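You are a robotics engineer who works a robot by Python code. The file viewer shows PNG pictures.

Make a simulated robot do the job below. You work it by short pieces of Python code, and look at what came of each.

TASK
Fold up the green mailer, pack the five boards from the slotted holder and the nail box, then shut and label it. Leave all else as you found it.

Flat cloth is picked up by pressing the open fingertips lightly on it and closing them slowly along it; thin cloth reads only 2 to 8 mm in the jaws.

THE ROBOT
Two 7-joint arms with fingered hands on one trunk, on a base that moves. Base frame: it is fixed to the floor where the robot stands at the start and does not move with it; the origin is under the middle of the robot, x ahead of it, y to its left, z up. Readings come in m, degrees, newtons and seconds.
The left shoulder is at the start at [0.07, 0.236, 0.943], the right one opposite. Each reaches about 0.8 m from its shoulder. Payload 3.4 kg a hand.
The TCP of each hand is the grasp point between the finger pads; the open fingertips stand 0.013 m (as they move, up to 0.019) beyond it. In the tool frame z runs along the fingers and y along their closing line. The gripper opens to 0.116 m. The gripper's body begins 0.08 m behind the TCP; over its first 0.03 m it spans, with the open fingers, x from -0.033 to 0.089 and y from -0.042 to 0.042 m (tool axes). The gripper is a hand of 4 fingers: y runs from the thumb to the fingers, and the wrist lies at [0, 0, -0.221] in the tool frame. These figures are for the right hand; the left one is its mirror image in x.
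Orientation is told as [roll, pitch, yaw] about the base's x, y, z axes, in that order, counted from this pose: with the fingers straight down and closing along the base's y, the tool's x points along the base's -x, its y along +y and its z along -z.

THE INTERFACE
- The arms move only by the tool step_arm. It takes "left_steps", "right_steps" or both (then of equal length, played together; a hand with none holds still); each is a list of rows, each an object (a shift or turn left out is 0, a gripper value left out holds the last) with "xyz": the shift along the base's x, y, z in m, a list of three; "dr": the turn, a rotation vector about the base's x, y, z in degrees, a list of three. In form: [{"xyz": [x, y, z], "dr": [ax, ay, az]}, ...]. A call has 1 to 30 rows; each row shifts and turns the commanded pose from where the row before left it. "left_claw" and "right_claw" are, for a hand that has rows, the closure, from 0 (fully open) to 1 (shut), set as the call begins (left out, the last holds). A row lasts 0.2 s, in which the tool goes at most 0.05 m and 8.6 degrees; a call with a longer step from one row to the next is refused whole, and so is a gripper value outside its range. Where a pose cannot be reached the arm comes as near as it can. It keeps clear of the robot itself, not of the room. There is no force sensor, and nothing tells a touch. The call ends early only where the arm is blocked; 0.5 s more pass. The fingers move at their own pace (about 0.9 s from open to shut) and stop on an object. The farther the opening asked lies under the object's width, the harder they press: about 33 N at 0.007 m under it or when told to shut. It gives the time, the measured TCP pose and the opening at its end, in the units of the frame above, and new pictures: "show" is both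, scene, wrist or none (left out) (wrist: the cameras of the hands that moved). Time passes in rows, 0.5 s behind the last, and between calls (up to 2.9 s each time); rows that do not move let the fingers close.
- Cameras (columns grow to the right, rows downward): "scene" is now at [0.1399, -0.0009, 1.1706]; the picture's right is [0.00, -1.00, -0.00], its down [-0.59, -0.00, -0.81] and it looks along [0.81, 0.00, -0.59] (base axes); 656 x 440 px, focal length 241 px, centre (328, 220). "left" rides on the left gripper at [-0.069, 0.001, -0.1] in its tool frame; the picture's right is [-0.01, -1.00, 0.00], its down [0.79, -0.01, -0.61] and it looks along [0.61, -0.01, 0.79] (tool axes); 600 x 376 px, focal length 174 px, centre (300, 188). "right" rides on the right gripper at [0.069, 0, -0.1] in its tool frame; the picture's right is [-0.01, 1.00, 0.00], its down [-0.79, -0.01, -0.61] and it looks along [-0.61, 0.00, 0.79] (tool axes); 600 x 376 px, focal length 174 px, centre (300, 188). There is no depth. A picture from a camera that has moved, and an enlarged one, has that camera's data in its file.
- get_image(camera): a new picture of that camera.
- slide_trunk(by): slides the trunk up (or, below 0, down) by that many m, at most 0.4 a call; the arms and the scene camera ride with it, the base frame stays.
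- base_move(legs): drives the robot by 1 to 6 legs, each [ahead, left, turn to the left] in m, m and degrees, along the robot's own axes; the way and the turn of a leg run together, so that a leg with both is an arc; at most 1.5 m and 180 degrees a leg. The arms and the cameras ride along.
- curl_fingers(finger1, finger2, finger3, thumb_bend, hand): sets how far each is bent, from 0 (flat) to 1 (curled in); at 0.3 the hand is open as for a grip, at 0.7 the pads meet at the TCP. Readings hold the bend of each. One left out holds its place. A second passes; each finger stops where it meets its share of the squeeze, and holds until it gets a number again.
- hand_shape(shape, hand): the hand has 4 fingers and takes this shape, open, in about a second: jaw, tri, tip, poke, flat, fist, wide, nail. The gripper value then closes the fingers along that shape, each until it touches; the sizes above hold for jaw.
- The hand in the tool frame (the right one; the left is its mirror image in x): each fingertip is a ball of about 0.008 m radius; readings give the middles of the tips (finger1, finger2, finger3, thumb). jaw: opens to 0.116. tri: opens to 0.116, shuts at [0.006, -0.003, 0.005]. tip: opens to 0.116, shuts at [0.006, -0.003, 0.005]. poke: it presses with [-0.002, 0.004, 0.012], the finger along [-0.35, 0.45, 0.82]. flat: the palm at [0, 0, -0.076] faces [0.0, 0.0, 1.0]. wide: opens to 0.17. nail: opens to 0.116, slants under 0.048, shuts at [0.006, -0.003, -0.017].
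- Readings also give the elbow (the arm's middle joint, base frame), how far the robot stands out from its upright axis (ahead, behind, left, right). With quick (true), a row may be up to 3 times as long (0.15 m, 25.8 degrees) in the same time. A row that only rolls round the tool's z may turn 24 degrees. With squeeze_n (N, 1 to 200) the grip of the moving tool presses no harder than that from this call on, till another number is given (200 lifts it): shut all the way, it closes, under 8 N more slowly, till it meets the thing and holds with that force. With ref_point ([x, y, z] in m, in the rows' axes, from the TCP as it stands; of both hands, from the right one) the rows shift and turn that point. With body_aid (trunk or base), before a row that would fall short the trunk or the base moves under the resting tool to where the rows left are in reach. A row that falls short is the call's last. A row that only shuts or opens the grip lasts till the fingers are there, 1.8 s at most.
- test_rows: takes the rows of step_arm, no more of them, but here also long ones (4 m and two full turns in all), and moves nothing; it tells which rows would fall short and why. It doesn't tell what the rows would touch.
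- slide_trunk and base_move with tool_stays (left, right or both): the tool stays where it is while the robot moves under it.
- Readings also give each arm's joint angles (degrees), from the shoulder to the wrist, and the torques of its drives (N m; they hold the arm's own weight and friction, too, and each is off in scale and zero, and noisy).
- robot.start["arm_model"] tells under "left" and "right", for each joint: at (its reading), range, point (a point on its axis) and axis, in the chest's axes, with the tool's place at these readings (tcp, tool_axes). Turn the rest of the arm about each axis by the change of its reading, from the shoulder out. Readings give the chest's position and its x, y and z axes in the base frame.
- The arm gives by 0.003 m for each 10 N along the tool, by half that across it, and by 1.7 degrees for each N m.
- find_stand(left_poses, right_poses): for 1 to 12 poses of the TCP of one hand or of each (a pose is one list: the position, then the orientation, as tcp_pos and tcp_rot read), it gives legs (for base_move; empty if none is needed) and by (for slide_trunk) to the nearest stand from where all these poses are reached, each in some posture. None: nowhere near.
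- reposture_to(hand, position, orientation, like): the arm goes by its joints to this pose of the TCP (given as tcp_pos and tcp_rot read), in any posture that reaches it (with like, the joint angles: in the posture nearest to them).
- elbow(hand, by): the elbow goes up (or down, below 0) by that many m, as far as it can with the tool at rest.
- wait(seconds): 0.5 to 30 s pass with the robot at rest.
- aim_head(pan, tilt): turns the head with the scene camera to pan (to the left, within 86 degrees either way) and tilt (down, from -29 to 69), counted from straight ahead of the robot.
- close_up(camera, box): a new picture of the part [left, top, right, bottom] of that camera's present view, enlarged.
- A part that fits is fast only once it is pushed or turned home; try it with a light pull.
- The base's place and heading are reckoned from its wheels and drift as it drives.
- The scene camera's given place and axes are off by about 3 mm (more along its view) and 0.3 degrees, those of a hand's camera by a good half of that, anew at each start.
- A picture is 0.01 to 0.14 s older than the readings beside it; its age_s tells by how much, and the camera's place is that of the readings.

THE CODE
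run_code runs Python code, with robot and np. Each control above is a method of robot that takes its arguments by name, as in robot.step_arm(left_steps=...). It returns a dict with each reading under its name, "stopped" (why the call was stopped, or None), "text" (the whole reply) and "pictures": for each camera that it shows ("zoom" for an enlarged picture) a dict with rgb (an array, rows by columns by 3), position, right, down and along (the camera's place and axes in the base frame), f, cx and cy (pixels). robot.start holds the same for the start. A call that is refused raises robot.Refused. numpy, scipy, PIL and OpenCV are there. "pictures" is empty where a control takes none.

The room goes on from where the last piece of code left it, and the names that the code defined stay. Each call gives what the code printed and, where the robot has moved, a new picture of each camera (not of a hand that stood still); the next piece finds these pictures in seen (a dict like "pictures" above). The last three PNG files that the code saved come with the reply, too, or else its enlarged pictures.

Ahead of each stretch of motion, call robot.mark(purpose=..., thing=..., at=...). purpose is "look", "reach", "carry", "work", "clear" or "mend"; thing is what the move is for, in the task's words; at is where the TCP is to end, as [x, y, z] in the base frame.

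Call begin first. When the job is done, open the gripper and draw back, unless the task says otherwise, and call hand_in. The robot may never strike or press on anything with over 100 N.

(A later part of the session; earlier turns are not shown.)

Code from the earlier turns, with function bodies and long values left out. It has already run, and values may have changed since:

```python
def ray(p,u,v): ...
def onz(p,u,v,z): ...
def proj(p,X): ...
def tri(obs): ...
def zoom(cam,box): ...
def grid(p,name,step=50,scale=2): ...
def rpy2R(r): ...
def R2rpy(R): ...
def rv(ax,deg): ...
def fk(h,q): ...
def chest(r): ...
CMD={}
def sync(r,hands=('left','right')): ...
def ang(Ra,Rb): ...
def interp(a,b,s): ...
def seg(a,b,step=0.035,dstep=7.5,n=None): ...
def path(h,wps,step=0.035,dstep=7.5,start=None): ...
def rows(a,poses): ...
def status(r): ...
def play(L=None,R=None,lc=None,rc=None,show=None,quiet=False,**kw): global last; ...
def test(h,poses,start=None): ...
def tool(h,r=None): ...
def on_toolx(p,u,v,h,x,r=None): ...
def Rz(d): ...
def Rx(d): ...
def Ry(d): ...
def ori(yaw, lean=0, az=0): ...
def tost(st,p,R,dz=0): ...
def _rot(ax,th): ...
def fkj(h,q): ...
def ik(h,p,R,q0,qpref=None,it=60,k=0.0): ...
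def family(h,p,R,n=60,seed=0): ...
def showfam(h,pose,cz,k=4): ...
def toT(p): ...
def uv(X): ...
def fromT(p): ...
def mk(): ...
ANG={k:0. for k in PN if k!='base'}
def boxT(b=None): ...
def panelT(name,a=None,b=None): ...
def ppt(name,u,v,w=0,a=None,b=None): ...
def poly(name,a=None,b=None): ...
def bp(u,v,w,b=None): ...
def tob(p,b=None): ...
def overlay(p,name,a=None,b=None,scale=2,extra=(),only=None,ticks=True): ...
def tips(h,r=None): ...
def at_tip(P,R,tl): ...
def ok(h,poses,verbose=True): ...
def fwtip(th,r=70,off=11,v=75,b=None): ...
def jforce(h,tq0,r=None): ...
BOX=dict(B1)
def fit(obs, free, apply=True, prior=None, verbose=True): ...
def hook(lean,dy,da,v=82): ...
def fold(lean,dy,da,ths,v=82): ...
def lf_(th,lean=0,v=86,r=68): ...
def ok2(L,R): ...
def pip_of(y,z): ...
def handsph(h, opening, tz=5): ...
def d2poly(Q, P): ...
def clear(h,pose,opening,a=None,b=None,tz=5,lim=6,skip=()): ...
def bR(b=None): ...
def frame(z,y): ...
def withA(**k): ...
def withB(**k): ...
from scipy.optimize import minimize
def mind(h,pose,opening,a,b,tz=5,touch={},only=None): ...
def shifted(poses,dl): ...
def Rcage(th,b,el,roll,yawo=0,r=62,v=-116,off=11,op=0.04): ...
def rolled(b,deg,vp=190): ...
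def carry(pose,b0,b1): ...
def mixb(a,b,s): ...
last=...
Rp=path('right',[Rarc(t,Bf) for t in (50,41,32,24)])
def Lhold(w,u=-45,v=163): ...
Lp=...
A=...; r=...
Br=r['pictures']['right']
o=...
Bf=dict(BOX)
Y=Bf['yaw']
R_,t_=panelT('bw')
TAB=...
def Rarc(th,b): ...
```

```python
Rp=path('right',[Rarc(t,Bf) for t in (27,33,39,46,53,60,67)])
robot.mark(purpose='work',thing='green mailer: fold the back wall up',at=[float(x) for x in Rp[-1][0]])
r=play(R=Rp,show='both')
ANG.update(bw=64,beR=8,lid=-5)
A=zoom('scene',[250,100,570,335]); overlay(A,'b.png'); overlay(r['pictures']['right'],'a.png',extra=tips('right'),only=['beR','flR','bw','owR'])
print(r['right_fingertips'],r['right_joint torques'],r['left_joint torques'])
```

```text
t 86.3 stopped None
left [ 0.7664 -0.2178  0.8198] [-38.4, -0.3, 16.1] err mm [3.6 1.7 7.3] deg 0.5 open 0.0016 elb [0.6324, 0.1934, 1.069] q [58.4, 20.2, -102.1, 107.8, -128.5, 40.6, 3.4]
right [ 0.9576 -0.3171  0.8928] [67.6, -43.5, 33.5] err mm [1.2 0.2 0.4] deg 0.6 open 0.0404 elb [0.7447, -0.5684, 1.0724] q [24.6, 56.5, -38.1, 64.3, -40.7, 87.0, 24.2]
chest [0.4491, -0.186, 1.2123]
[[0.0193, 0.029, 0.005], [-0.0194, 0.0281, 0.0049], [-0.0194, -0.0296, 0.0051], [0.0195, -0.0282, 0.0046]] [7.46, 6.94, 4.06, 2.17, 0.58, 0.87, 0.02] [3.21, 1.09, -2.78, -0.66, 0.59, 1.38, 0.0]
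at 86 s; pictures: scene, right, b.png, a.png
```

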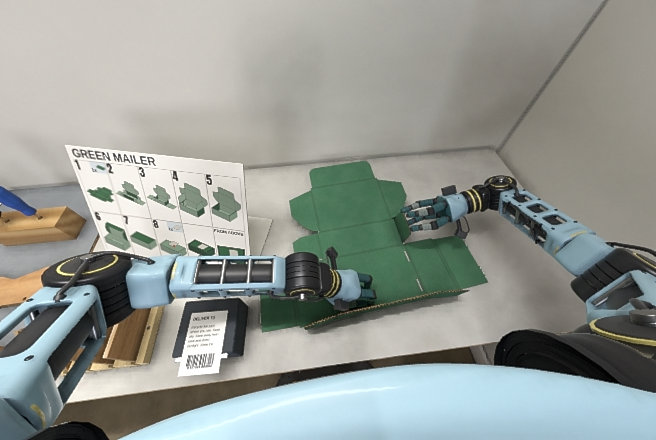

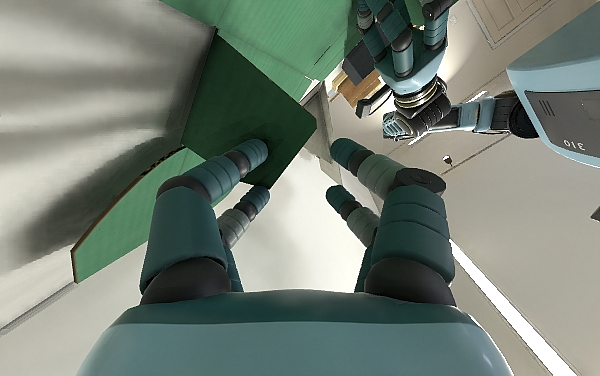

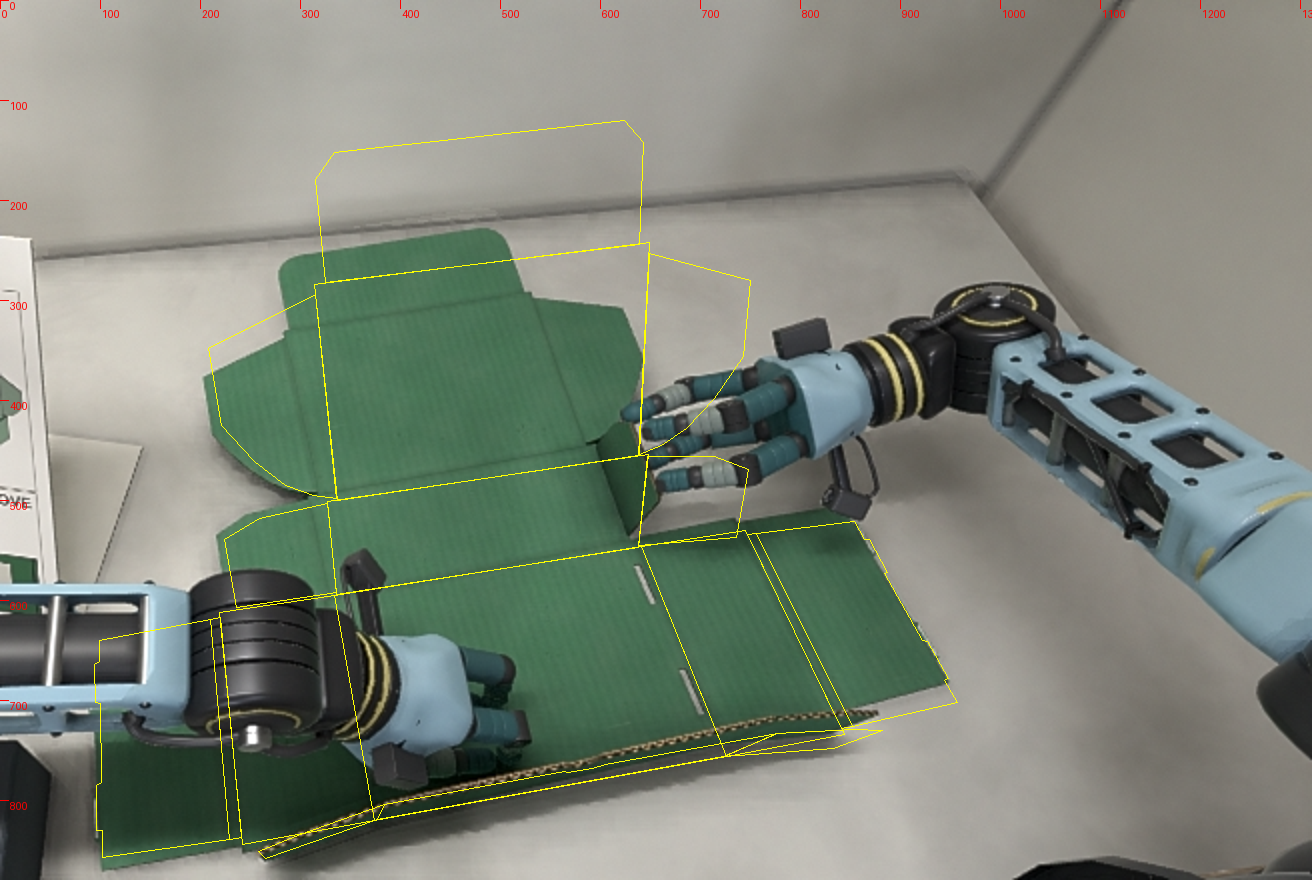

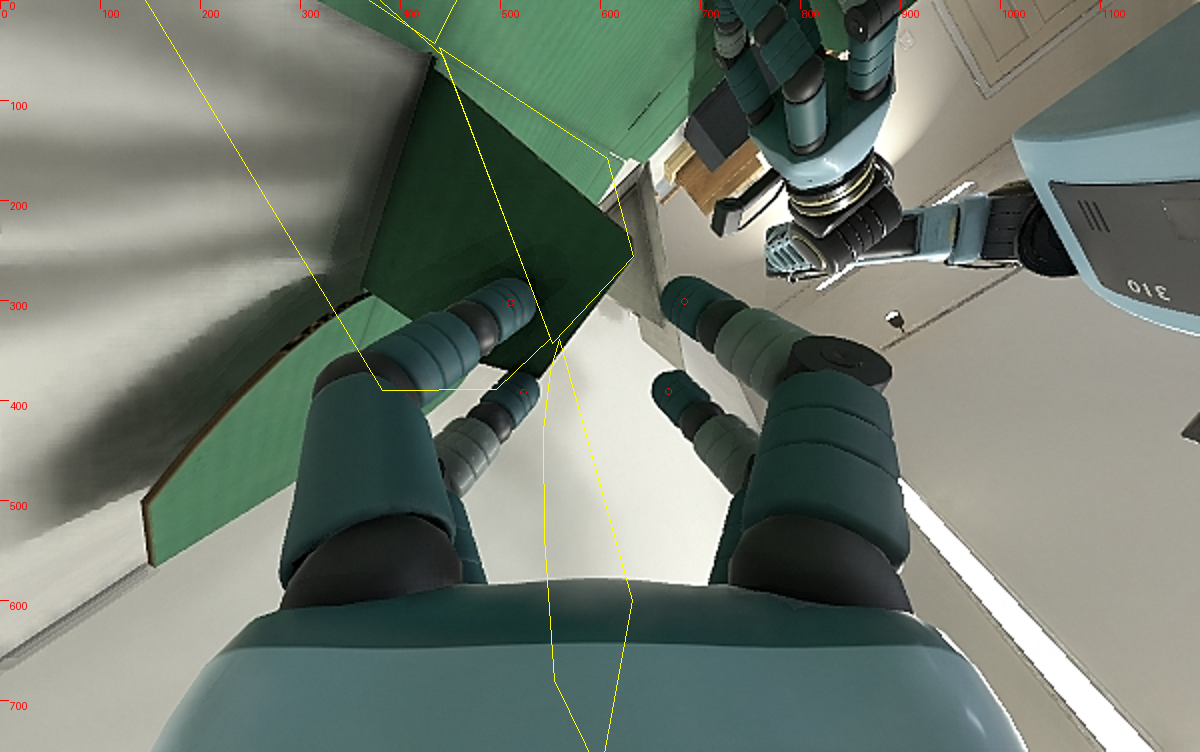

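```python
o=[(A,'iwR',-73,-290.5,948,684),(A,'iwR',73,-290.5,847,506),(A,'base',80,-117,631,536),(A,'lid',315,-110,531,293),(A,'flL',282,181,203,378),(A,'flR',282,-181,623,308),(A,'beL',143,191,216,537),(A,'iwL',-73,290.5,103,869),(A,'lid',315,110,284,331),(A,'feR',-143,-191,878,713),(A,'feL',-143,191,259,851)]
fit(o,['x','y','yaw','bw','lid','fw']); print(toT(poly('iwL')).max(0),toT(poly('iwL')).min(0))
p0=CMD['right']
Rq=Rarc(30,Bf)
out=(Rq[0]+bR()@[0.01,-0.10,0.012],Rq[1])
Rp=path('right',[(p0[0]+bR()@[0.004,-0.025,-0.002],p0[1]),(p0[0]+bR()@[0.015,-0.06,-0.012],interp(p0,Rq,0.4)[1]),out],dstep=8)
if ok('right',Rp):
    robot.mark(purpose='mend',thing='green mailer: let go of the ear',at=[float(x) for x in out[0]])
    r=play(R=Rp,show='both')
    ANG.update(bw=5,beR=35,lid=-3)
    A=zoom('scene',[250,120,570,335]); overlay(A,'b.png'); overlay(r['pictures']['right'],'a.png',extra=tips('right'),only=['beR','flR','bw','owR'])
```

```text
{'x': 0.8207, 'y': -0.241, 'yaw': 20.2, 'bw': 9.7, 'lid': -0.4, 'fw': 84.7} res mm [0.8 5.1 3.2 1.  2.7 1.1 1.9 0.6 0.4 2.4 2. ]
[ 0.7853 -0.1527  0.8045] [ 0.6301 -0.2465  0.8045]
right right hand would fall short: row 5, 6 (row 5: the arm is stretched; short by 0.021 m and 7.0 degrees; the last pose is in reach with the trunk moved by -0.1 m; with body_aid the robot looks for a place from which the rows are in reach)
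at 86 s; pictures: scene
```

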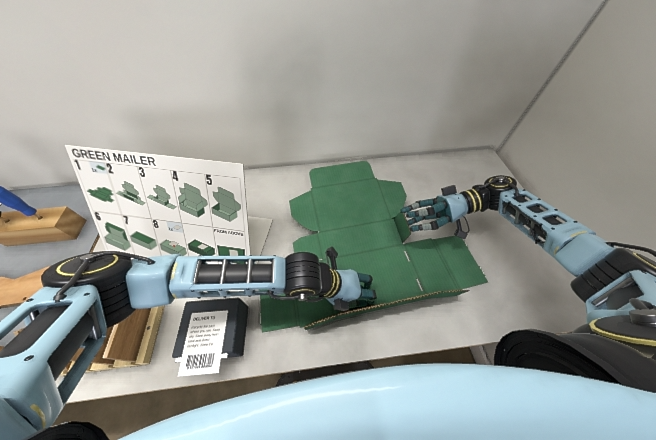

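```python
p=fromT([0.665,-0.485,0]); B3=withB(x=p[0],y=p[1],yaw=9.)
ONLY=['base','bw','lid','beR','flR','owR','iwR','fw','feR']
def Rlid(th,b,el,roll,yo,r,v,lid=0,op=0.04):
    z=Rz(yo)@np.array([0,np.cos(np.radians(el)),-np.sin(np.radians(el))])
    y=-np.array([np.sin(np.radians(roll)),0,-np.cos(np.radians(roll))])
    return at_tip(ppt('lid',80+r,v,-11,withA(bw=th,lid=lid),b),bR(b)@frame(z,y),[0.019,-(op/2+0.008),0.005])
for be in (20,40):
  print('ear',be)
  x=np.array([20,0,0,98.,-100])
  for th in (13,22,35,50,70,90,105):
    def cost(x):
        ps=Rlid(th,B3,*x); fn=['thtip','thmid']
        d=mind('right',ps,0.04,withA(bw=th,lid=0,beR=be if th<95 else 5,flR=np.interp(th,[13,50,80],[12,6,0])),B3,touch={'bw':(fn,8),'lid':(fn+['f3tip','f3mid'],6),'flR':(fn+['f3tip','f3mid'],6),'beR':(fn,4)},only=ONLY)
        return (np.maximum(0,6-d)**2).sum()+0.02*(x[0]-17)**2+0.01*x[2]**2+0.05*(x[3]-98)**2+0.2*(x[4]+99)**2+0.003*(x[1]-max(0,th-15))**2
    x0=x+[0,10,0,0,0]
    s=minimize(cost,x0,method='Nelder-Mead',options=dict(maxfev=300,xatol=0.5,fatol=0.2,initial_simplex=x0+np.vstack([np.zeros(5),np.diag([6,-12,6,6,4.])]))); x=s.x
    print(th,np.round(x),round(s.fun),clear('right',Rlid(th,B3,*x),0.04,withA(bw=th,lid=0,beR=be if th<95 else 5,flR=np.interp(th,[13,50,80],[12,6,0])),B3,lim=4))
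```

```text
ear 20
13 [  22.   -1.  -21.  109. -108.] 34 lid:thtip+0,thmid+1 flR:thtip+0,thmid+0
22 [ 12.   0. -10.  97. -99.] 2 lid:thtip+0,thmid+1 flR:thmid+1
35 [   8.   13.  -11.   97. -100.] 3 lid:thtip+0,thmid+1 flR:thmid+1
50 [   6.   24.  -13.   96. -100.] 5 lid:thtip+0,thmid+1 flR:thmid+1
70 [   0.   47.   -9.   96. -100.] 7 lid:thtip+0,thmid+1 flR:thmid+2
90 [   1.   82.   14.   96. -100.] 8 lid:thtip+0
105 [   5.   99.   14.   96. -100.] 5 lid:thtip+0
ear 40
13 [  24.   -0.  -21.  100. -106.] 20 lid:thtip+0,thmid+0 flR:thtip+1,thmid-1
22 [ 15.  -8. -12.  96. -99.] 2 bw:thmid+3 lid:thtip+0,thmid+0 flR:thmid+0
35 [ 12.   5. -15.  97. -99.] 3 bw:thmid+4 lid:thtip+0,thmid+0 flR:thmid+0
50 [   8.   19.  -16.   96. -100.] 5 bw:thmid+4 lid:thtip+0,thmid+0 flR:thmid+0
70 [   0.   48.   -8.   95. -100.] 7 lid:thtip+0,thmid+1 flR:thmid+2
90 [   1.   82.   14.   96. -100.] 8 lid:thtip+0
105 [   5.   97.   14.   95. -100.] 5 lid:thtip+0
at 86 s; pictures: none, as the robot has not moved
```

```python
def scan(h,poses,ops,a=None,b=None,lim=3,skip=(),tz=5):
    bad=[]
    for i,ps in enumerate(poses):
        op=ops if np.isscalar(ops) else ops[min(i,len(ops)-1)]
        s=clear(h,ps,op,a,b,lim=lim,skip=skip,tz=tz)
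        if s: bad.append(i); print(' ',h,i,s)
    return not bad
def wallgrip(v,r,b=None,a=None):
    a=a or ANG; b=b or BOX
    return (ppt('fw',-80-r,v,-1.5,a,b),ori(b['yaw']+90,90-a['fw'],b['yaw']+180))
ANG.update(bw=6,beR=40,lid=-2,fw=84)
Lg=wallgrip(45,52); La=wallgrip(45,108)
l1=(CMD['left'][0]+[0,0,0.03],CMD['left'][1]); l2=interp(l1,La,0.45); l2=(l2[0]+bR()@[0.03,0,0.035],l2[1]); l3=interp(l1,La,0.8); l3=(l3[0]+bR()@[0.012,0,0.022],l3[1])
Lp=path('left',[l1,l2,l3,La,(*Lg,0.02)],dstep=8.4)
g=scan('left',Lp,[0.01,0.03,0.05])
LT_=np.array([[16,18,0,-11],[25,13,3,-10],[35,11,14,-10],[50,9,28,-10],[70,6,49,-6],[90,6,74,3],[105,8,92,5]],float)
def Rarc2(th,b,r=94,v=-104): return Rlid(th,b,*[np.interp(th,LT_[:,0],LT_[:,i]) for i in (1,2,3)],r,v)
pre=Rarc2(16,B3); out=(pre[0]+bR(B3)@[-0.005,-0.125,0.02],pre[1])
p0=CMD['right']
Rp=path('right',[(p0[0]+bR()@[0.0,-0.028,0],p0[1]),(p0[0]+bR()@[-0.012,-0.07,0.0],interp(p0,out,0.3)[1]),(out[0]+[0,0,0.015],interp(p0,out,0.8)[1]),out],dstep=8)
g&=scan('right',Rp[2:],0.04)
print(ok('right',Rp+path('right',[Rarc2(t,B3) for t in (16,25,35,50,70,90,105)]+[Rarc(t,B3) for t in (120,130,143)],start=out)))
for t in (16,25,35,50,70,90,105): print(t,clear('right',Rarc2(t,B3),0.04,withA(bw=t,lid=0,beR=30 if t<95 else 5,flR=np.interp(t,[13,50,80],[12,6,0])),B3,lim=3))
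if g and ok2(Lp,Rp):
    robot.mark(purpose='mend',thing='green mailer: take the front wall again',at=[float(x) for x in Lg[0]])
    r=play(L=Lp,R=Rp,lc=1-0.05/0.116,show='both')
    A=zoom('scene',[250,120,570,335]); overlay(A,'b.png'); overlay(r['pictures']['right'],'a.png',only=['beR','flR','bw','owR']); overlay(r['pictures']['left'],'c.png',only=['fw','base'])
```

```text
left 2 fw:f2prox+3
  left 3 fw:f2mid+0,f2prox-1
  left 4 fw:f2mid+1
  right 0 beR:thtip-1
True
16 lid:thtip+0,thmid+0 flR:thtip+2,thmid+0
25 lid:thtip+0,thmid+0 flR:thtip+2,thmid+0
35 lid:thtip+0,thmid+1 flR:thtip+2,thmid+1
50 lid:thtip+0,thmid+1 flR:thtip+2,thmid+1
70 lid:thtip+0,thmid+2 flR:f3prox+2,thtip+2,thmid+1,body+2
90 lid:thtip+0,thmid+3 flR:thtip+2,thmid+3,body-1
105 lid:thtip+0 flR:thtip+2,body+0
at 86 s; pictures: scene
```

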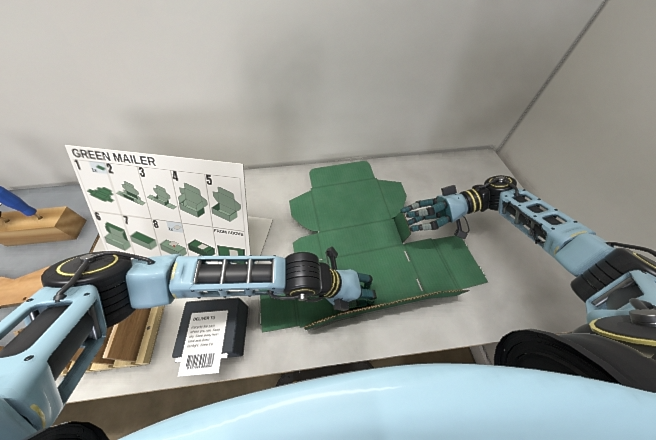

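```python
l1=(CMD['left'][0]+bR()@[0.012,0,0.04],CMD['left'][1]); l2=interp(l1,La,0.45); l2=(l2[0]+bR()@[0.035,0,0.04],l2[1]); l3=interp(l1,La,0.8); l3=(l3[0]+bR()@[0.012,0,0.022],l3[1])
Lp=path('left',[l1,l2,l3,La,(*Lg,0.02)],dstep=8.4)
g=scan('left',Lp,[0.01,0.03,0.05])
if g and ok2(Lp,Rp):
    robot.mark(purpose='mend',thing='green mailer: take the front wall again',at=[float(x) for x in Lg[0]])
    r=play(L=Lp,R=Rp,lc=1-0.05/0.116,show='both')
    A=zoom('scene',[250,120,570,335]); overlay(A,'b.png'); overlay(r['pictures']['right'],'a.png',only=['beR','flR','bw','owR']); overlay(r['pictures']['left'],'c.png',only=['fw','base'])
```

```text
t 91.4 stopped None
left [ 0.7235 -0.2273  0.8573] [-6.1, 0.1, 110.2] err mm [-0.1  1.5  1.2] deg 0.1 open 0.05 elb [0.6873, 0.0695, 1.0884] q [63.8, -8.2, -99.1, 100.5, -122.3, 92.2, 112.5]
right [ 0.9926 -0.4877  0.8675] [72.0, 0.2, -2.3] err mm [ 1.4 -0.1 -0.5] deg 0.4 open 0.0397 elb [0.7477, -0.5781, 1.0856] q [26.5, 59.4, -39.3, 32.0, -32.6, 97.2, 57.9]
chest [0.4513, -0.1876, 1.2111]
at 91 s; pictures: scene, right, left, b.png, a.png, c.png
```

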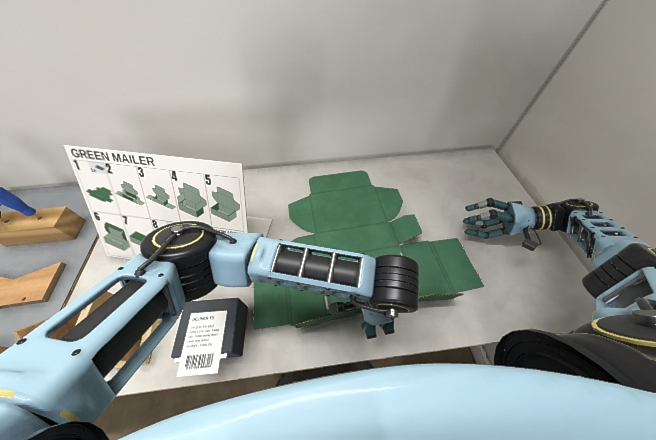

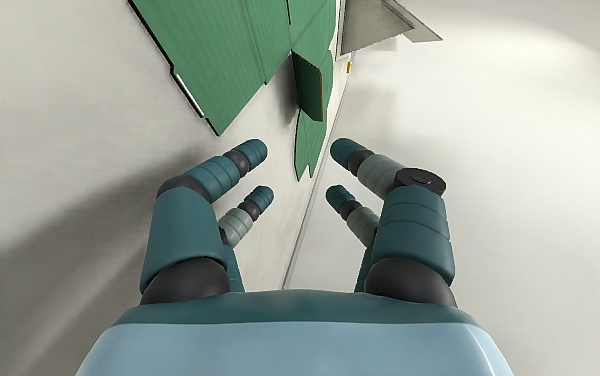

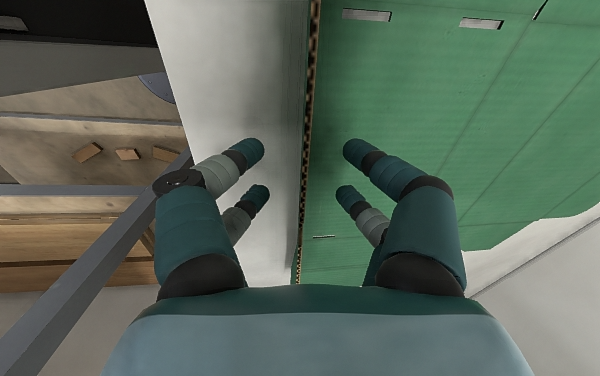

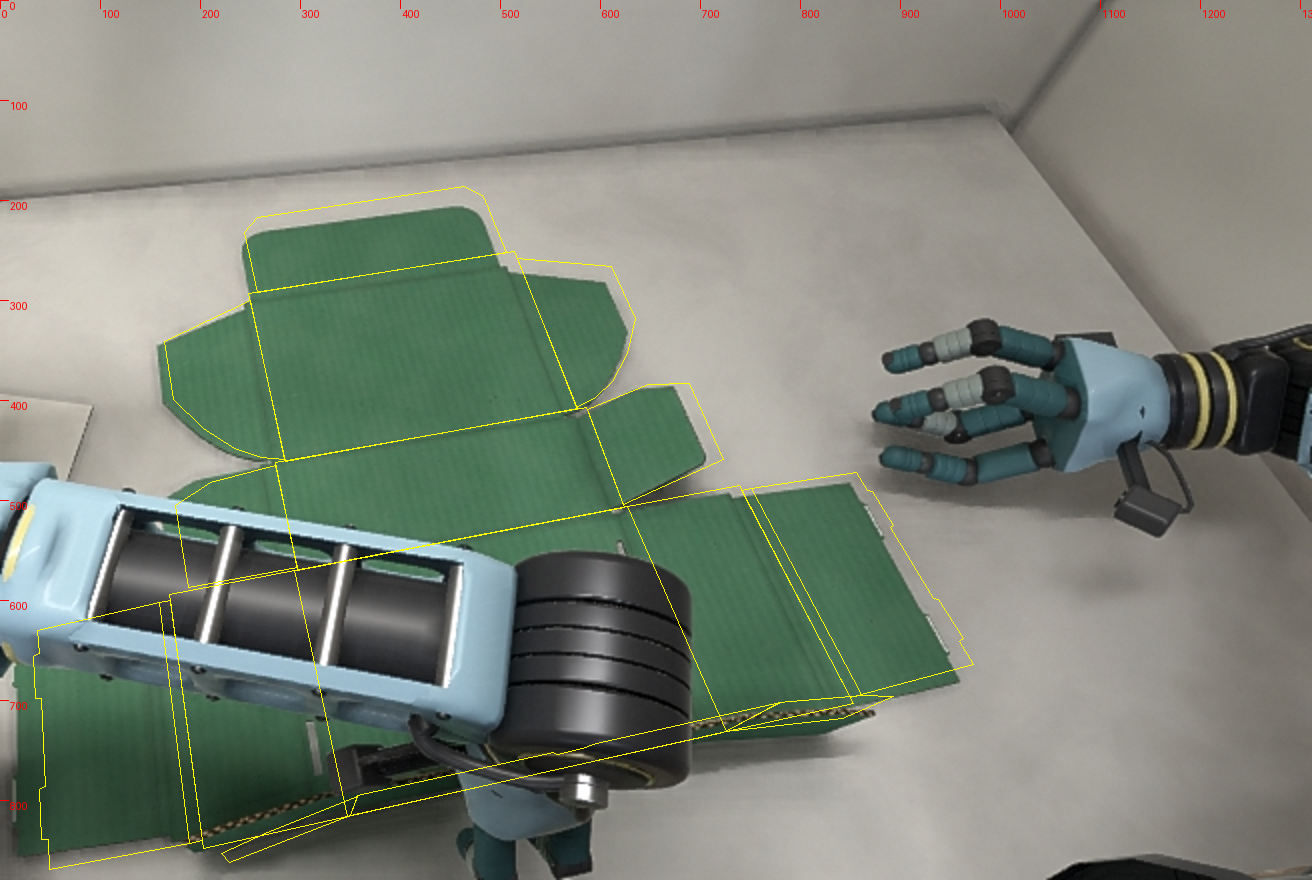

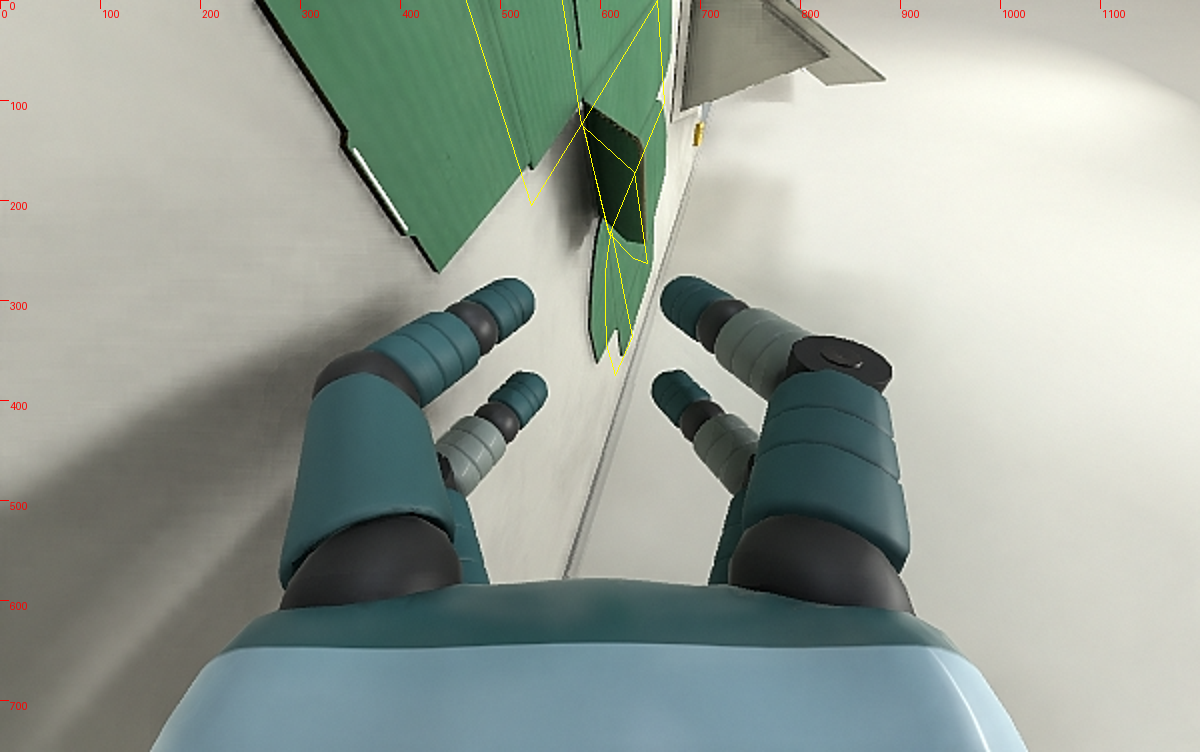

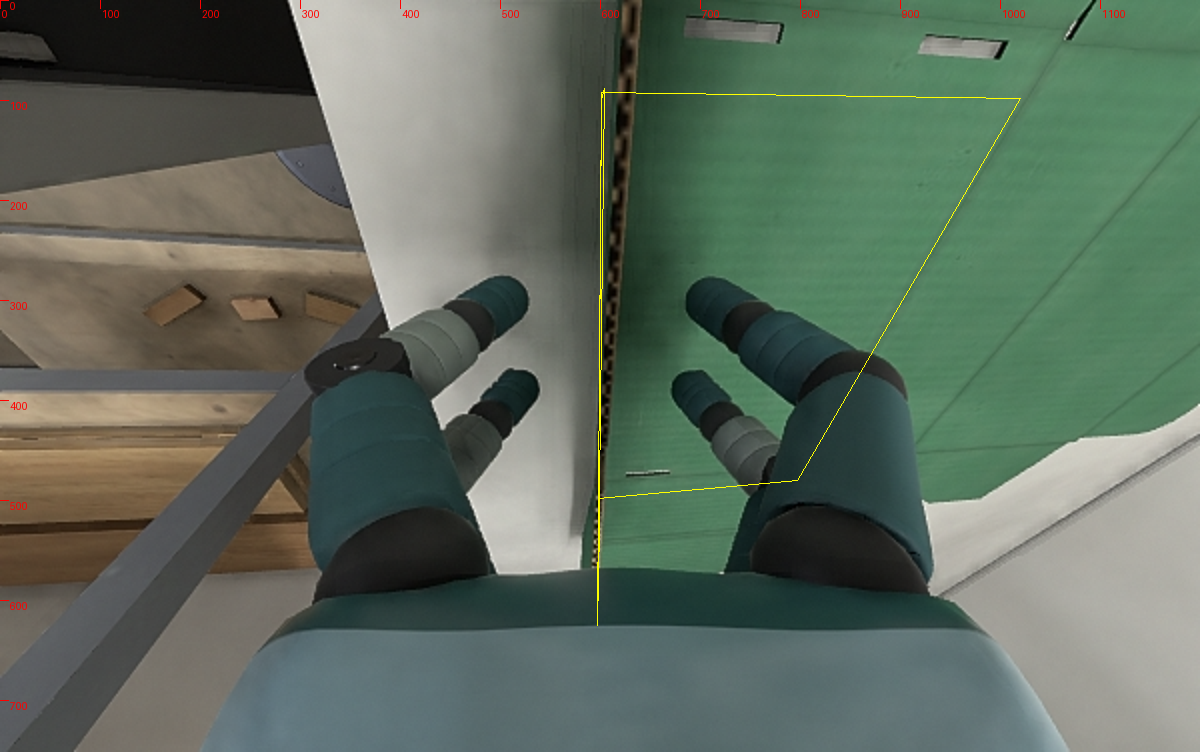

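```python
Br=r['pictures']['right']; Bl=r['pictures']['left']
o=[(A,'iwR',-73,-290.5,959,682),(A,'iwR',73,-290.5,848,483),(A,'base',80,-117,613,511),(A,'lid',315,-110,507,266),(A,'flL',282,181,157,346),(A,'flR',282,-181,605,283),(A,'iwL',-73,290.5,19,855),(A,'feR',-143,-191,875,712),(A,'feL',-143,191,191,839),(A,'beR',143,-191,673,386),
(Br,'iwR',73,-290.5,440,271),(Br,'beR',143,-191,645,244),(Br,'owR',80,-203.5,533,168),(Bl,'base',80,117,1067,40)]
fit(o,['x','y','yaw','bw','lid','fw','beR']); print(toT(poly('iwL')).max(0))
R_,t_=panelT('fw'); print(np.round((tips('left')-t_)@R_*1000,1))
BOXg=dict(BOX); Lg=(CMD['left'][0].copy(),ori(BOX['yaw']+90,6,BOX['yaw']+180))
B3m=mixb(BOX,B3,0.3); B3m['y']-=0.012; B3m['yaw']=BOX['yaw']-1
w=[carry(Lg,BOXg,b) for b in (B3m,B3,rolled(B3,-10.5))]
w[0]=(w[0][0]+[0,0,0.002],w[0][1]); w[1]=interp(w[1],w[2],0.4)
Lp=[Lg]*4+path('left',[(*x,0.014) for x in w],dstep=2.5,start=Lg)
for b in (B3m,B3): print(toT(poly('iwL',b=b)).max(0), clear('right',CMD['right'],0.04,b=b))
print(clear('right',CMD['right'],0.04,b=rolled(B3,-7)))
```

```text
{'x': 0.8159, 'y': -0.2274, 'yaw': 18.3, 'bw': 0.6, 'lid': 1.3, 'fw': 85.4, 'beR': 43.2} res mm [1.6 2.3 3.2 1.  1.9 0.7 1.4 2.6 3.5 2.6 5.3 4.3 5.6 6.3]
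[ 0.7913 -0.1395  0.8045]
[[-127.4   47.6  -38.1]
 [-127.7    9.4  -37.4]
 [-129.2   11.    29.1]
 [-128.8   48.8   28.9]]
[ 0.7735 -0.1665  0.8045] 
[ 0.7699 -0.1866  0.8045]
at 91 s; pictures: none, as the robot has not moved
```

```python
if ok('left',Lp):
    robot.mark(purpose='carry',thing='green mailer: bring it nearer and tip it up',at=[float(x) for x in Lp[-1][0]])
    r=play(L=Lp,lc=1.0,show='both'); Bl=r['pictures']['left']
    BOX.update(rolled(B3,-7)); ANG.update(bw=0,lid=0)
    Br=robot.get_image(camera='right')['pictures']['right']
    overlay(Br,'a.png',extra=tips('right'),only=['beR','flR'])
    A=zoom('scene',[250,150,570,365]); overlay(A,'b.png')
```

```text
t 94.7 stopped None
left [ 0.6755 -0.2627  0.8847] [-5.9, 10.0, 99.1] err mm [-1.1  2.2 -0. ] deg 0.5 open 0.007 elb [0.6868, 0.074, 1.0889] q [63.6, -7.4, -99.3, 112.4, -125.7, 87.7, 112.0]
right [ 0.9926 -0.4878  0.8678] [72.0, 0.2, -2.3] err mm [ 1.4 -0.2 -0.2] deg 0.4 open 0.0397 elb [0.7477, -0.5781, 1.0856] q [26.5, 59.4, -39.3, 31.9, -32.6, 97.3, 57.9]
chest [0.4511, -0.1877, 1.2111]
at 95 s; pictures: scene, left, a.png, b.png
```

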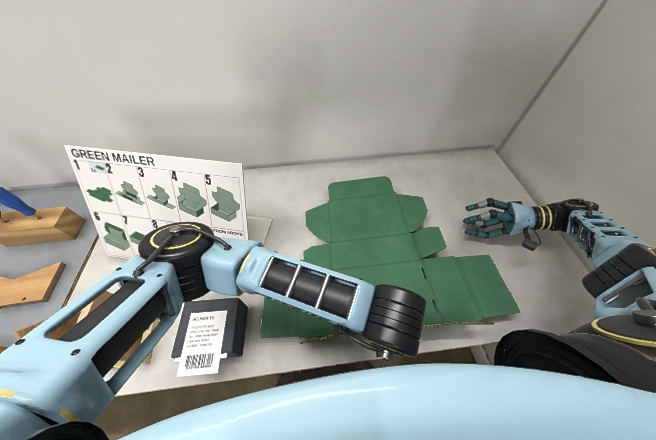

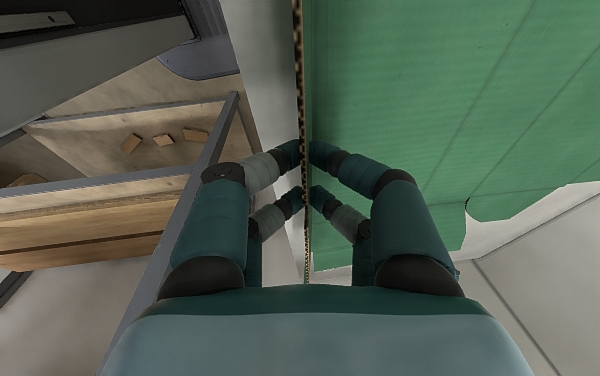

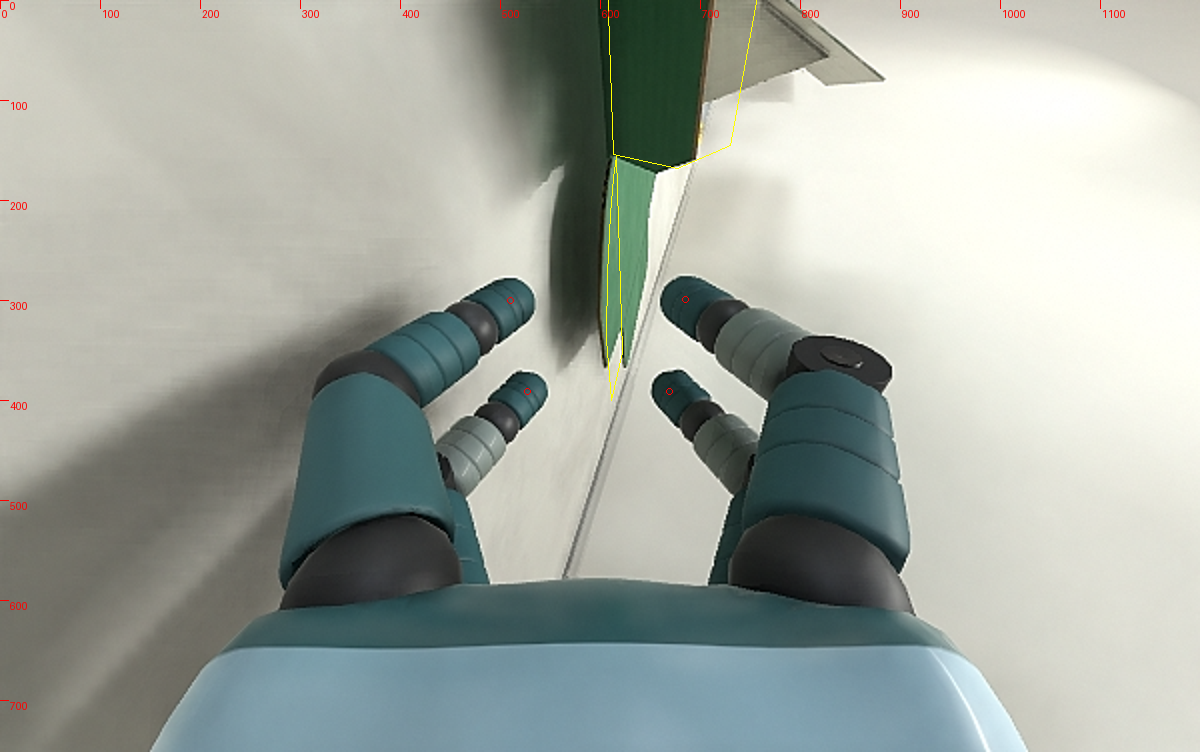

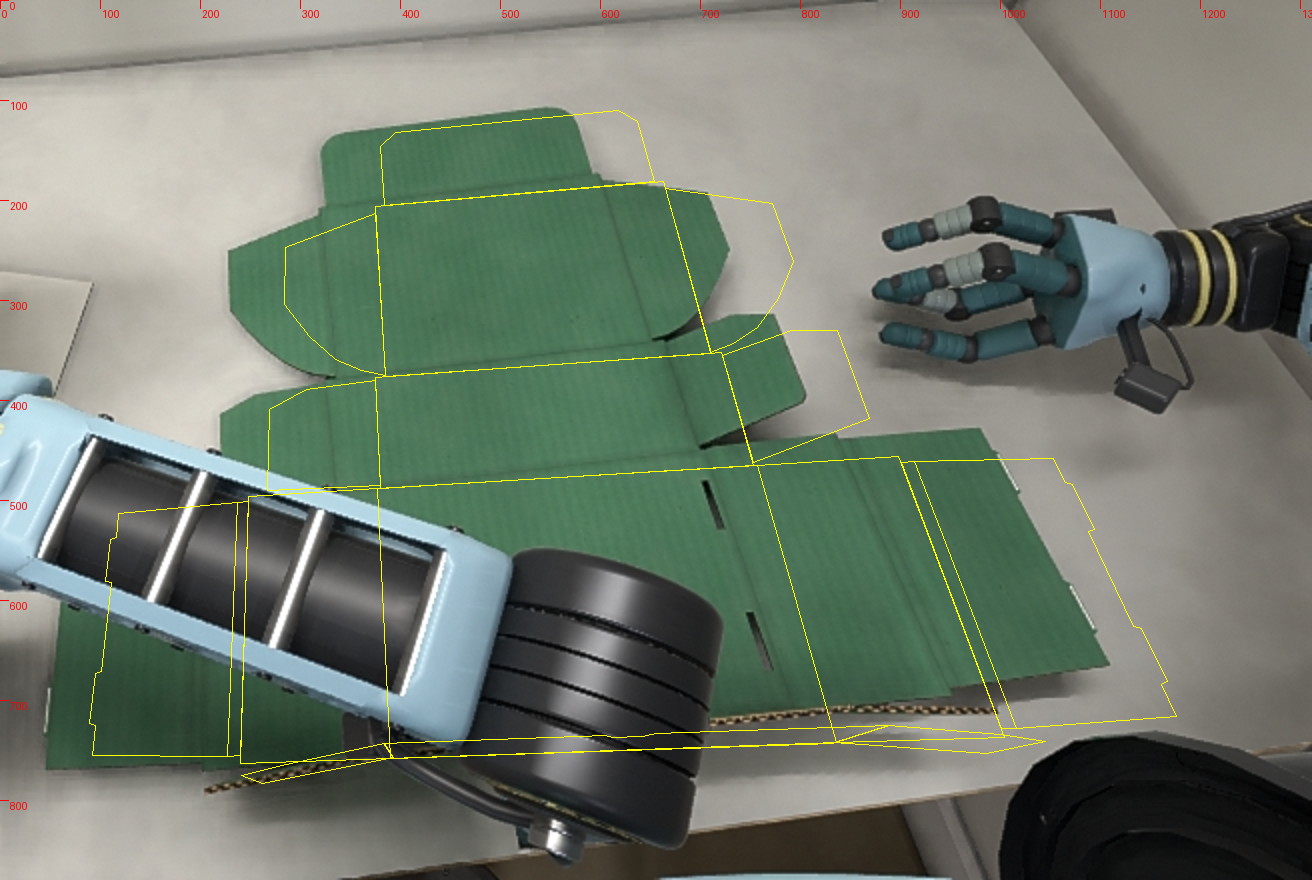

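```python
o=[(A,'iwR',-73,-290.5,1109,663),(A,'iwR',73,-290.5,979,429),(A,'owR',80,-203.5,836,434),(A,'base',80,-117,700,447),(A,'beR',143,-191,775,314),(A,'lid',162,-110,653,339),(A,'lid',315,-110,599,174),(A,'flR',282,-181,708,192),(A,'flL',282,181,228,252),(A,'beL',143,191,220,415),(A,'lid',162,110,335,377),(A,'iwL',-73,290.5,47,768),(A,'lid',315,110,319,209),(A,'feL',-143,191,205,790),(A,'feR',-143,-191,997,710),
(Br,'beR',143,-191,696,160),(Br,'lid',162,-110,614,157),(Br,'flR',282,-181,607,366)]
fit(o,['x','y','z','yaw','roll','pitch','bw','lid','owR','beR','flR','owL','fw'])
for k,u,v in (('lid',174,-110),('lid',212,-110),('flR',180,-145),('flR',212,-170),('iwR',73,-290),('base',-80,-119),('base',-80,119),('base',80,119)): print(k,u,v,round((ppt(k,u,v,-3)[2]-0.8015)*1000,1))
print(toT(poly('iwL')).max(0),toT(poly('iwL')).min(0))
R_,t_=panelT('fw'); print(np.round((tips('left')-t_)@R_*1000,1))
```

```text
{'x': 0.7738, 'y': -0.2634, 'z': 0.8294, 'yaw': 12.3, 'roll': -5.2, 'pitch': 3.7, 'bw': 2.3, 'lid': 1.4, 'owR': 0.1, 'beR': 40.0, 'flR': 0.7, 'owL': 0.4, 'fw': 77.0} res mm [1.  0.3 0.7 1.6 1.4 2.4 1.1 3.8 1.9 0.5 0.5 0.9 0.9 1.2 1.1 6.1 4.2 4.8]
lid 174 -110 27.8
lid 212 -110 27.9
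flR 180 -145 31.4
flR 212 -170 34.0
iwR 73 -290 46.8
base -80 -119 40.8
base -80 119 19.3
base 80 119 9.0
[ 0.7629 -0.1638  0.8159] [ 0.6105 -0.2536  0.7997]
[[-128.6   35.5  -10.8]
 [-132.7   -2.2  -11.2]
 [-131.2   -2.5    1.1]
 [-129.6   34.7    1. ]]
at 95 s; pictures: none, as the robot has not moved
```

```python
Bnow=dict(BOX)
def movedB(b,d=(0,0,0),droll=0,about=None):
    c=dict(b); c['roll']+=droll; R1=boxT(c)[0]; R0_,t0=boxT(b); a=np.array(about if about is not None else t0)
    t=a+R1@R0_.T@(t0-a)+np.array(d); c.update(x=t[0],y=t[1],z=t[2]); return c
pin=CMD['left'][0]
dsh=bR()@[0,-0.012,0]
Bup=movedB(Bnow,dsh+[0,0,0.008],-1.5,pin)
Bf=dict(Bup); Bf.update(z=0.8045,roll=0,pitch=0); Bf['x']-=0.002; Bf['y']+=0.004
pre=Rarc2(16,Bf); preh=(pre[0]+[0,0,0.003],pre[1])
R1=(pre[0]+bR(Bf)@[-0.012,-0.075,0.008],pre[1])
Rp=seg(CMD['right'],R1,n=3)+seg(R1,preh,n=5)+[preh,pre,pre]
g=scan('right',Rp[:8],0.04,b=Bup,lim=2)
Lu=carry(CMD['left'],Bnow,Bup)
Ld=(np.r_[Lu[0][:2]+[0.002,-0.003],0.8045+0.052+0.012],_rot(bR()@[1,0,0],np.radians(5))@Lu[1])
Lp=seg(CMD['left'],Lu,n=2)+[Lu]*6+seg(Lu,Ld,n=3)
print(g,Lu[0],Ld[0])
```

```text
right 2 beR:f1tip+1
  right 3 beR:f1tip+1,f1mid+1
  right 7 beR:f1prox+1,body-1,cam+0
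False [ 0.6792 -0.2766  0.8927] [ 0.6812 -0.2796  0.8685]
at 95 s; pictures: none, as the robot has not moved
```

```python
pre=Rarc2(16,Bf,r=100,v=-104); preh=(pre[0]+[0,0,0.002],pre[1])
R1=(pre[0]+bR(Bf)@[-0.006,-0.075,0.007],pre[1])
Rp=seg(CMD['right'],R1,n=3)+seg(R1,preh,n=5)+[preh,pre,pre]
g=scan('right',Rp[:8],0.04,b=Bup,lim=1)
if g and ok2(Lp,Rp):
    robot.mark(purpose='reach',thing='green mailer: under the lid',at=[float(x) for x in pre[0]])
    r=play(L=Lp,R=Rp,show='both')
    BOX.update(rolled(Bf,-4.5))
    overlay(r['pictures']['right'],'a.png',extra=tips('right'),only=['beR','flR','bw','lid'])
    A=zoom('scene',[250,150,570,365]); overlay(A,'b.png')
```

```text
right 7 beR:cam-1 flR:f3prox+1
at 95 s; pictures: none, as the robot has not moved
```

```python
if ok2(Lp,Rp):
    robot.mark(purpose='reach',thing='green mailer: under the lid',at=[float(x) for x in pre[0]])
    r=play(L=Lp,R=Rp,show='both')
    BOX.update(rolled(Bf,-4.5))
    overlay(r['pictures']['right'],'a.png',extra=tips('right'),only=['beR','flR','bw','lid'])
    A=zoom('scene',[250,150,570,365]); overlay(A,'b.png')
```

```text
t 98.3 stopped None
left [ 0.6825 -0.2771  0.8683] [-5.9, 7.4, 99.2] err mm [ 1.3  2.5 -0.2] deg 0.4 open 0.0071 elb [0.6826, 0.05, 1.0868] q [62.6, -12.3, -101.1, 105.1, -125.4, 87.8, 110.6]
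right [ 0.9913 -0.3305  0.8491] [72.2, -0.2, 1.1] err mm [ 0.6  1.  -0.6] deg 0.3 open 0.04 elb [0.729, -0.5751, 1.0665] q [19.8, 57.9, -40.4, 63.0, -32.7, 71.4, 66.2]
chest [0.4513, -0.1874, 1.2111]
at 98 s; pictures: scene, right, left, a.png, b.png
```

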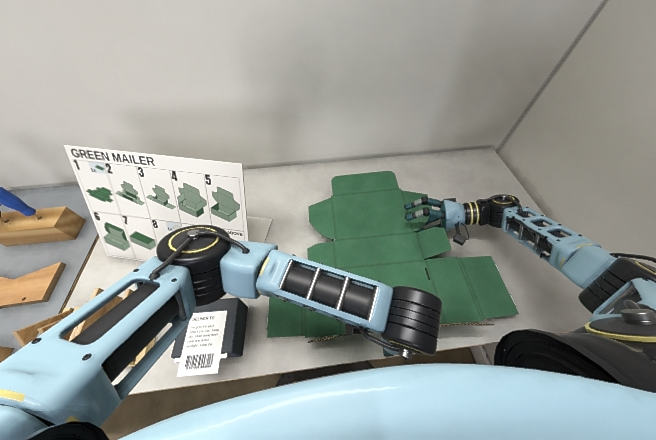

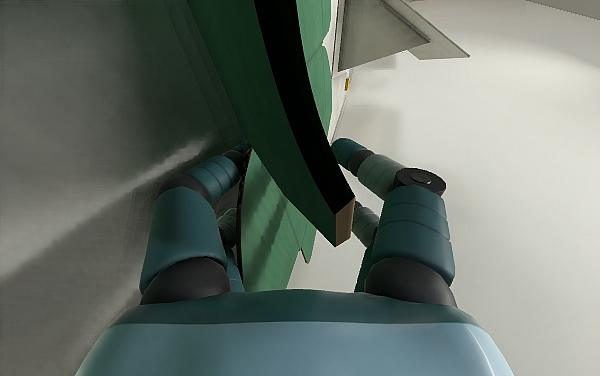

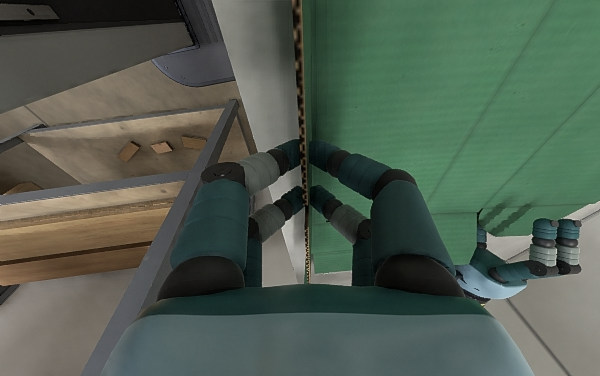

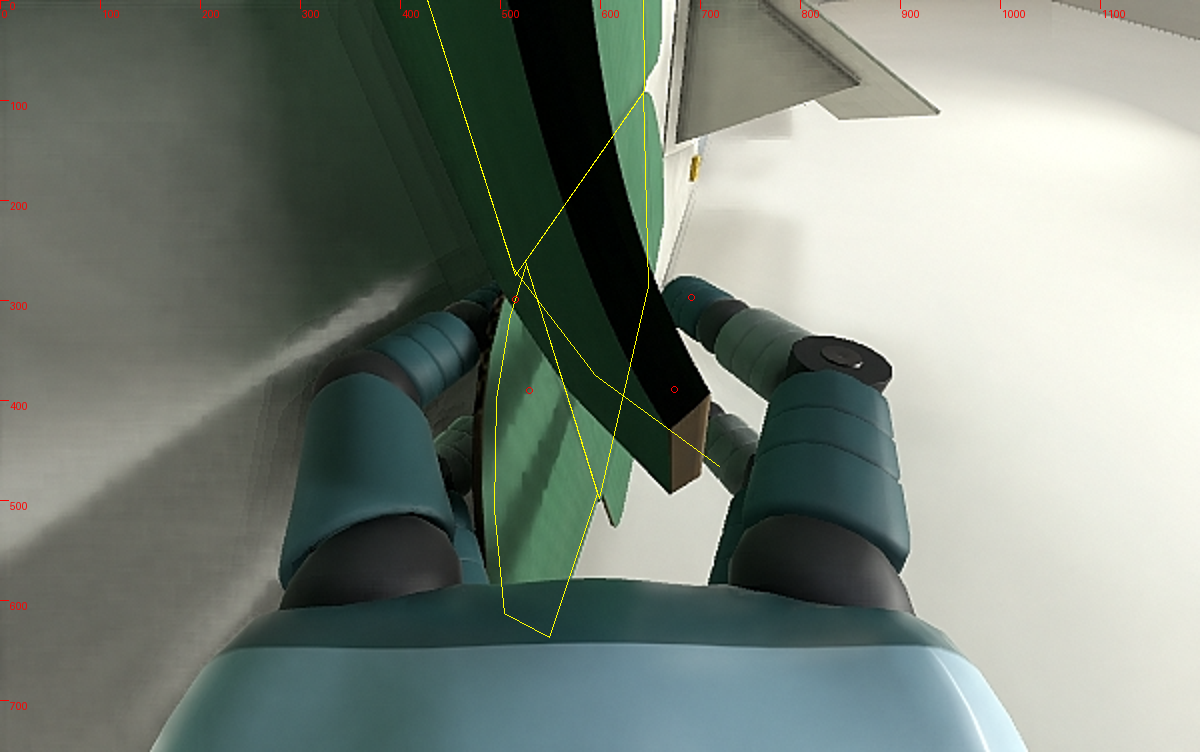

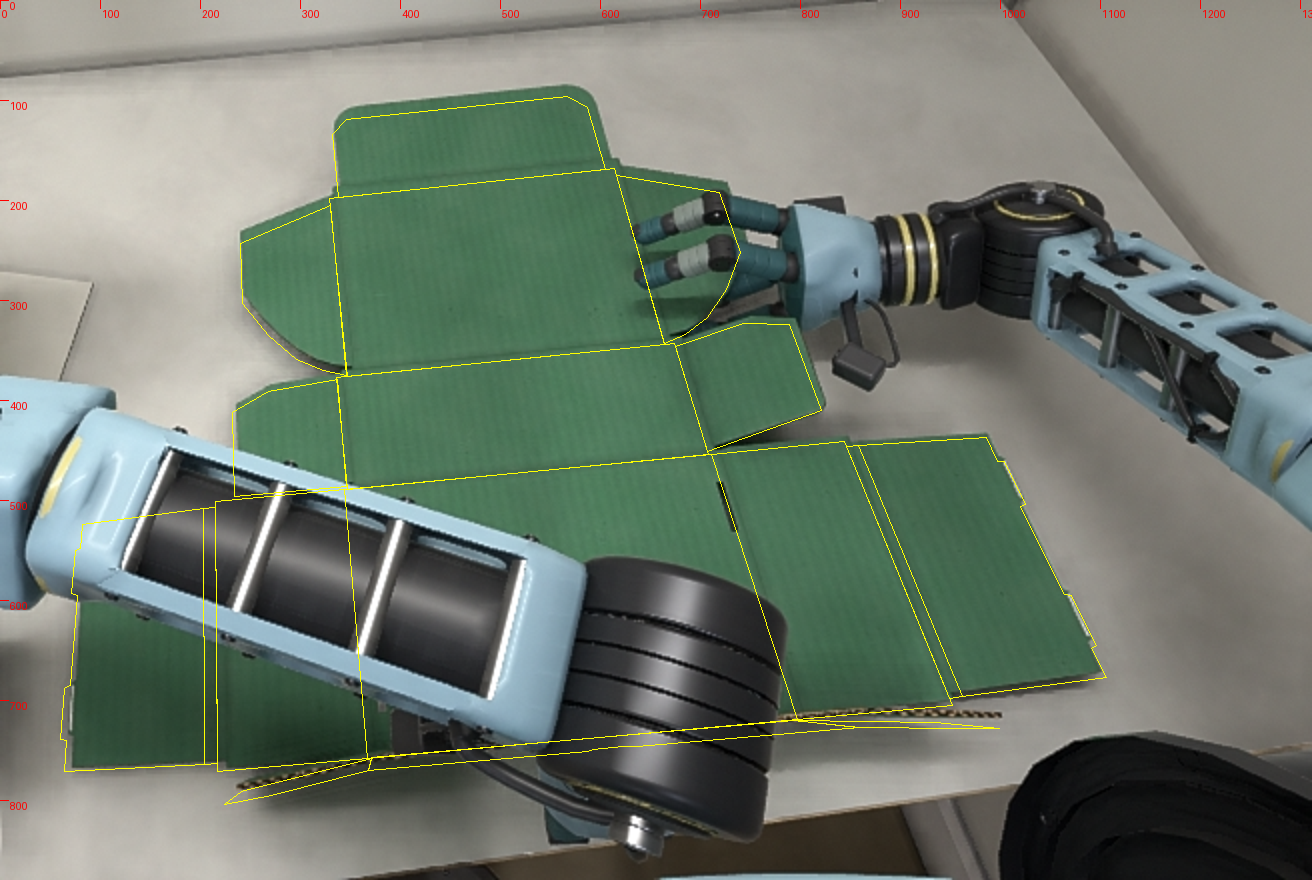

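```python
ps=robot.get_image(camera='scene')['pictures']['scene']
pl=robot.get_image(camera='left')['pictures']['left']
pr=robot.get_image(camera='right')['pictures']['right']
grid(ps,'s.png');grid(pl,'l.png');grid(pr,'r.png')
status(last)
```

```text
t 98.3 stopped None
left [ 0.6825 -0.2771  0.8683] [-5.9, 7.4, 99.2] err mm [ 1.3  2.5 -0.2] deg 0.4 open 0.0071 elb [0.6826, 0.05, 1.0868] q [62.6, -12.3, -101.1, 105.1, -125.4, 87.8, 110.6]
right [ 0.9913 -0.3305  0.8491] [72.2, -0.2, 1.1] err mm [ 0.6  1.  -0.6] deg 0.3 open 0.04 elb [0.729, -0.5751, 1.0665] q [19.8, 57.9, -40.4, 63.0, -32.7, 71.4, 66.2]
chest [0.4513, -0.1874, 1.2111]
at 98 s; pictures: s.png, l.png, r.png
```

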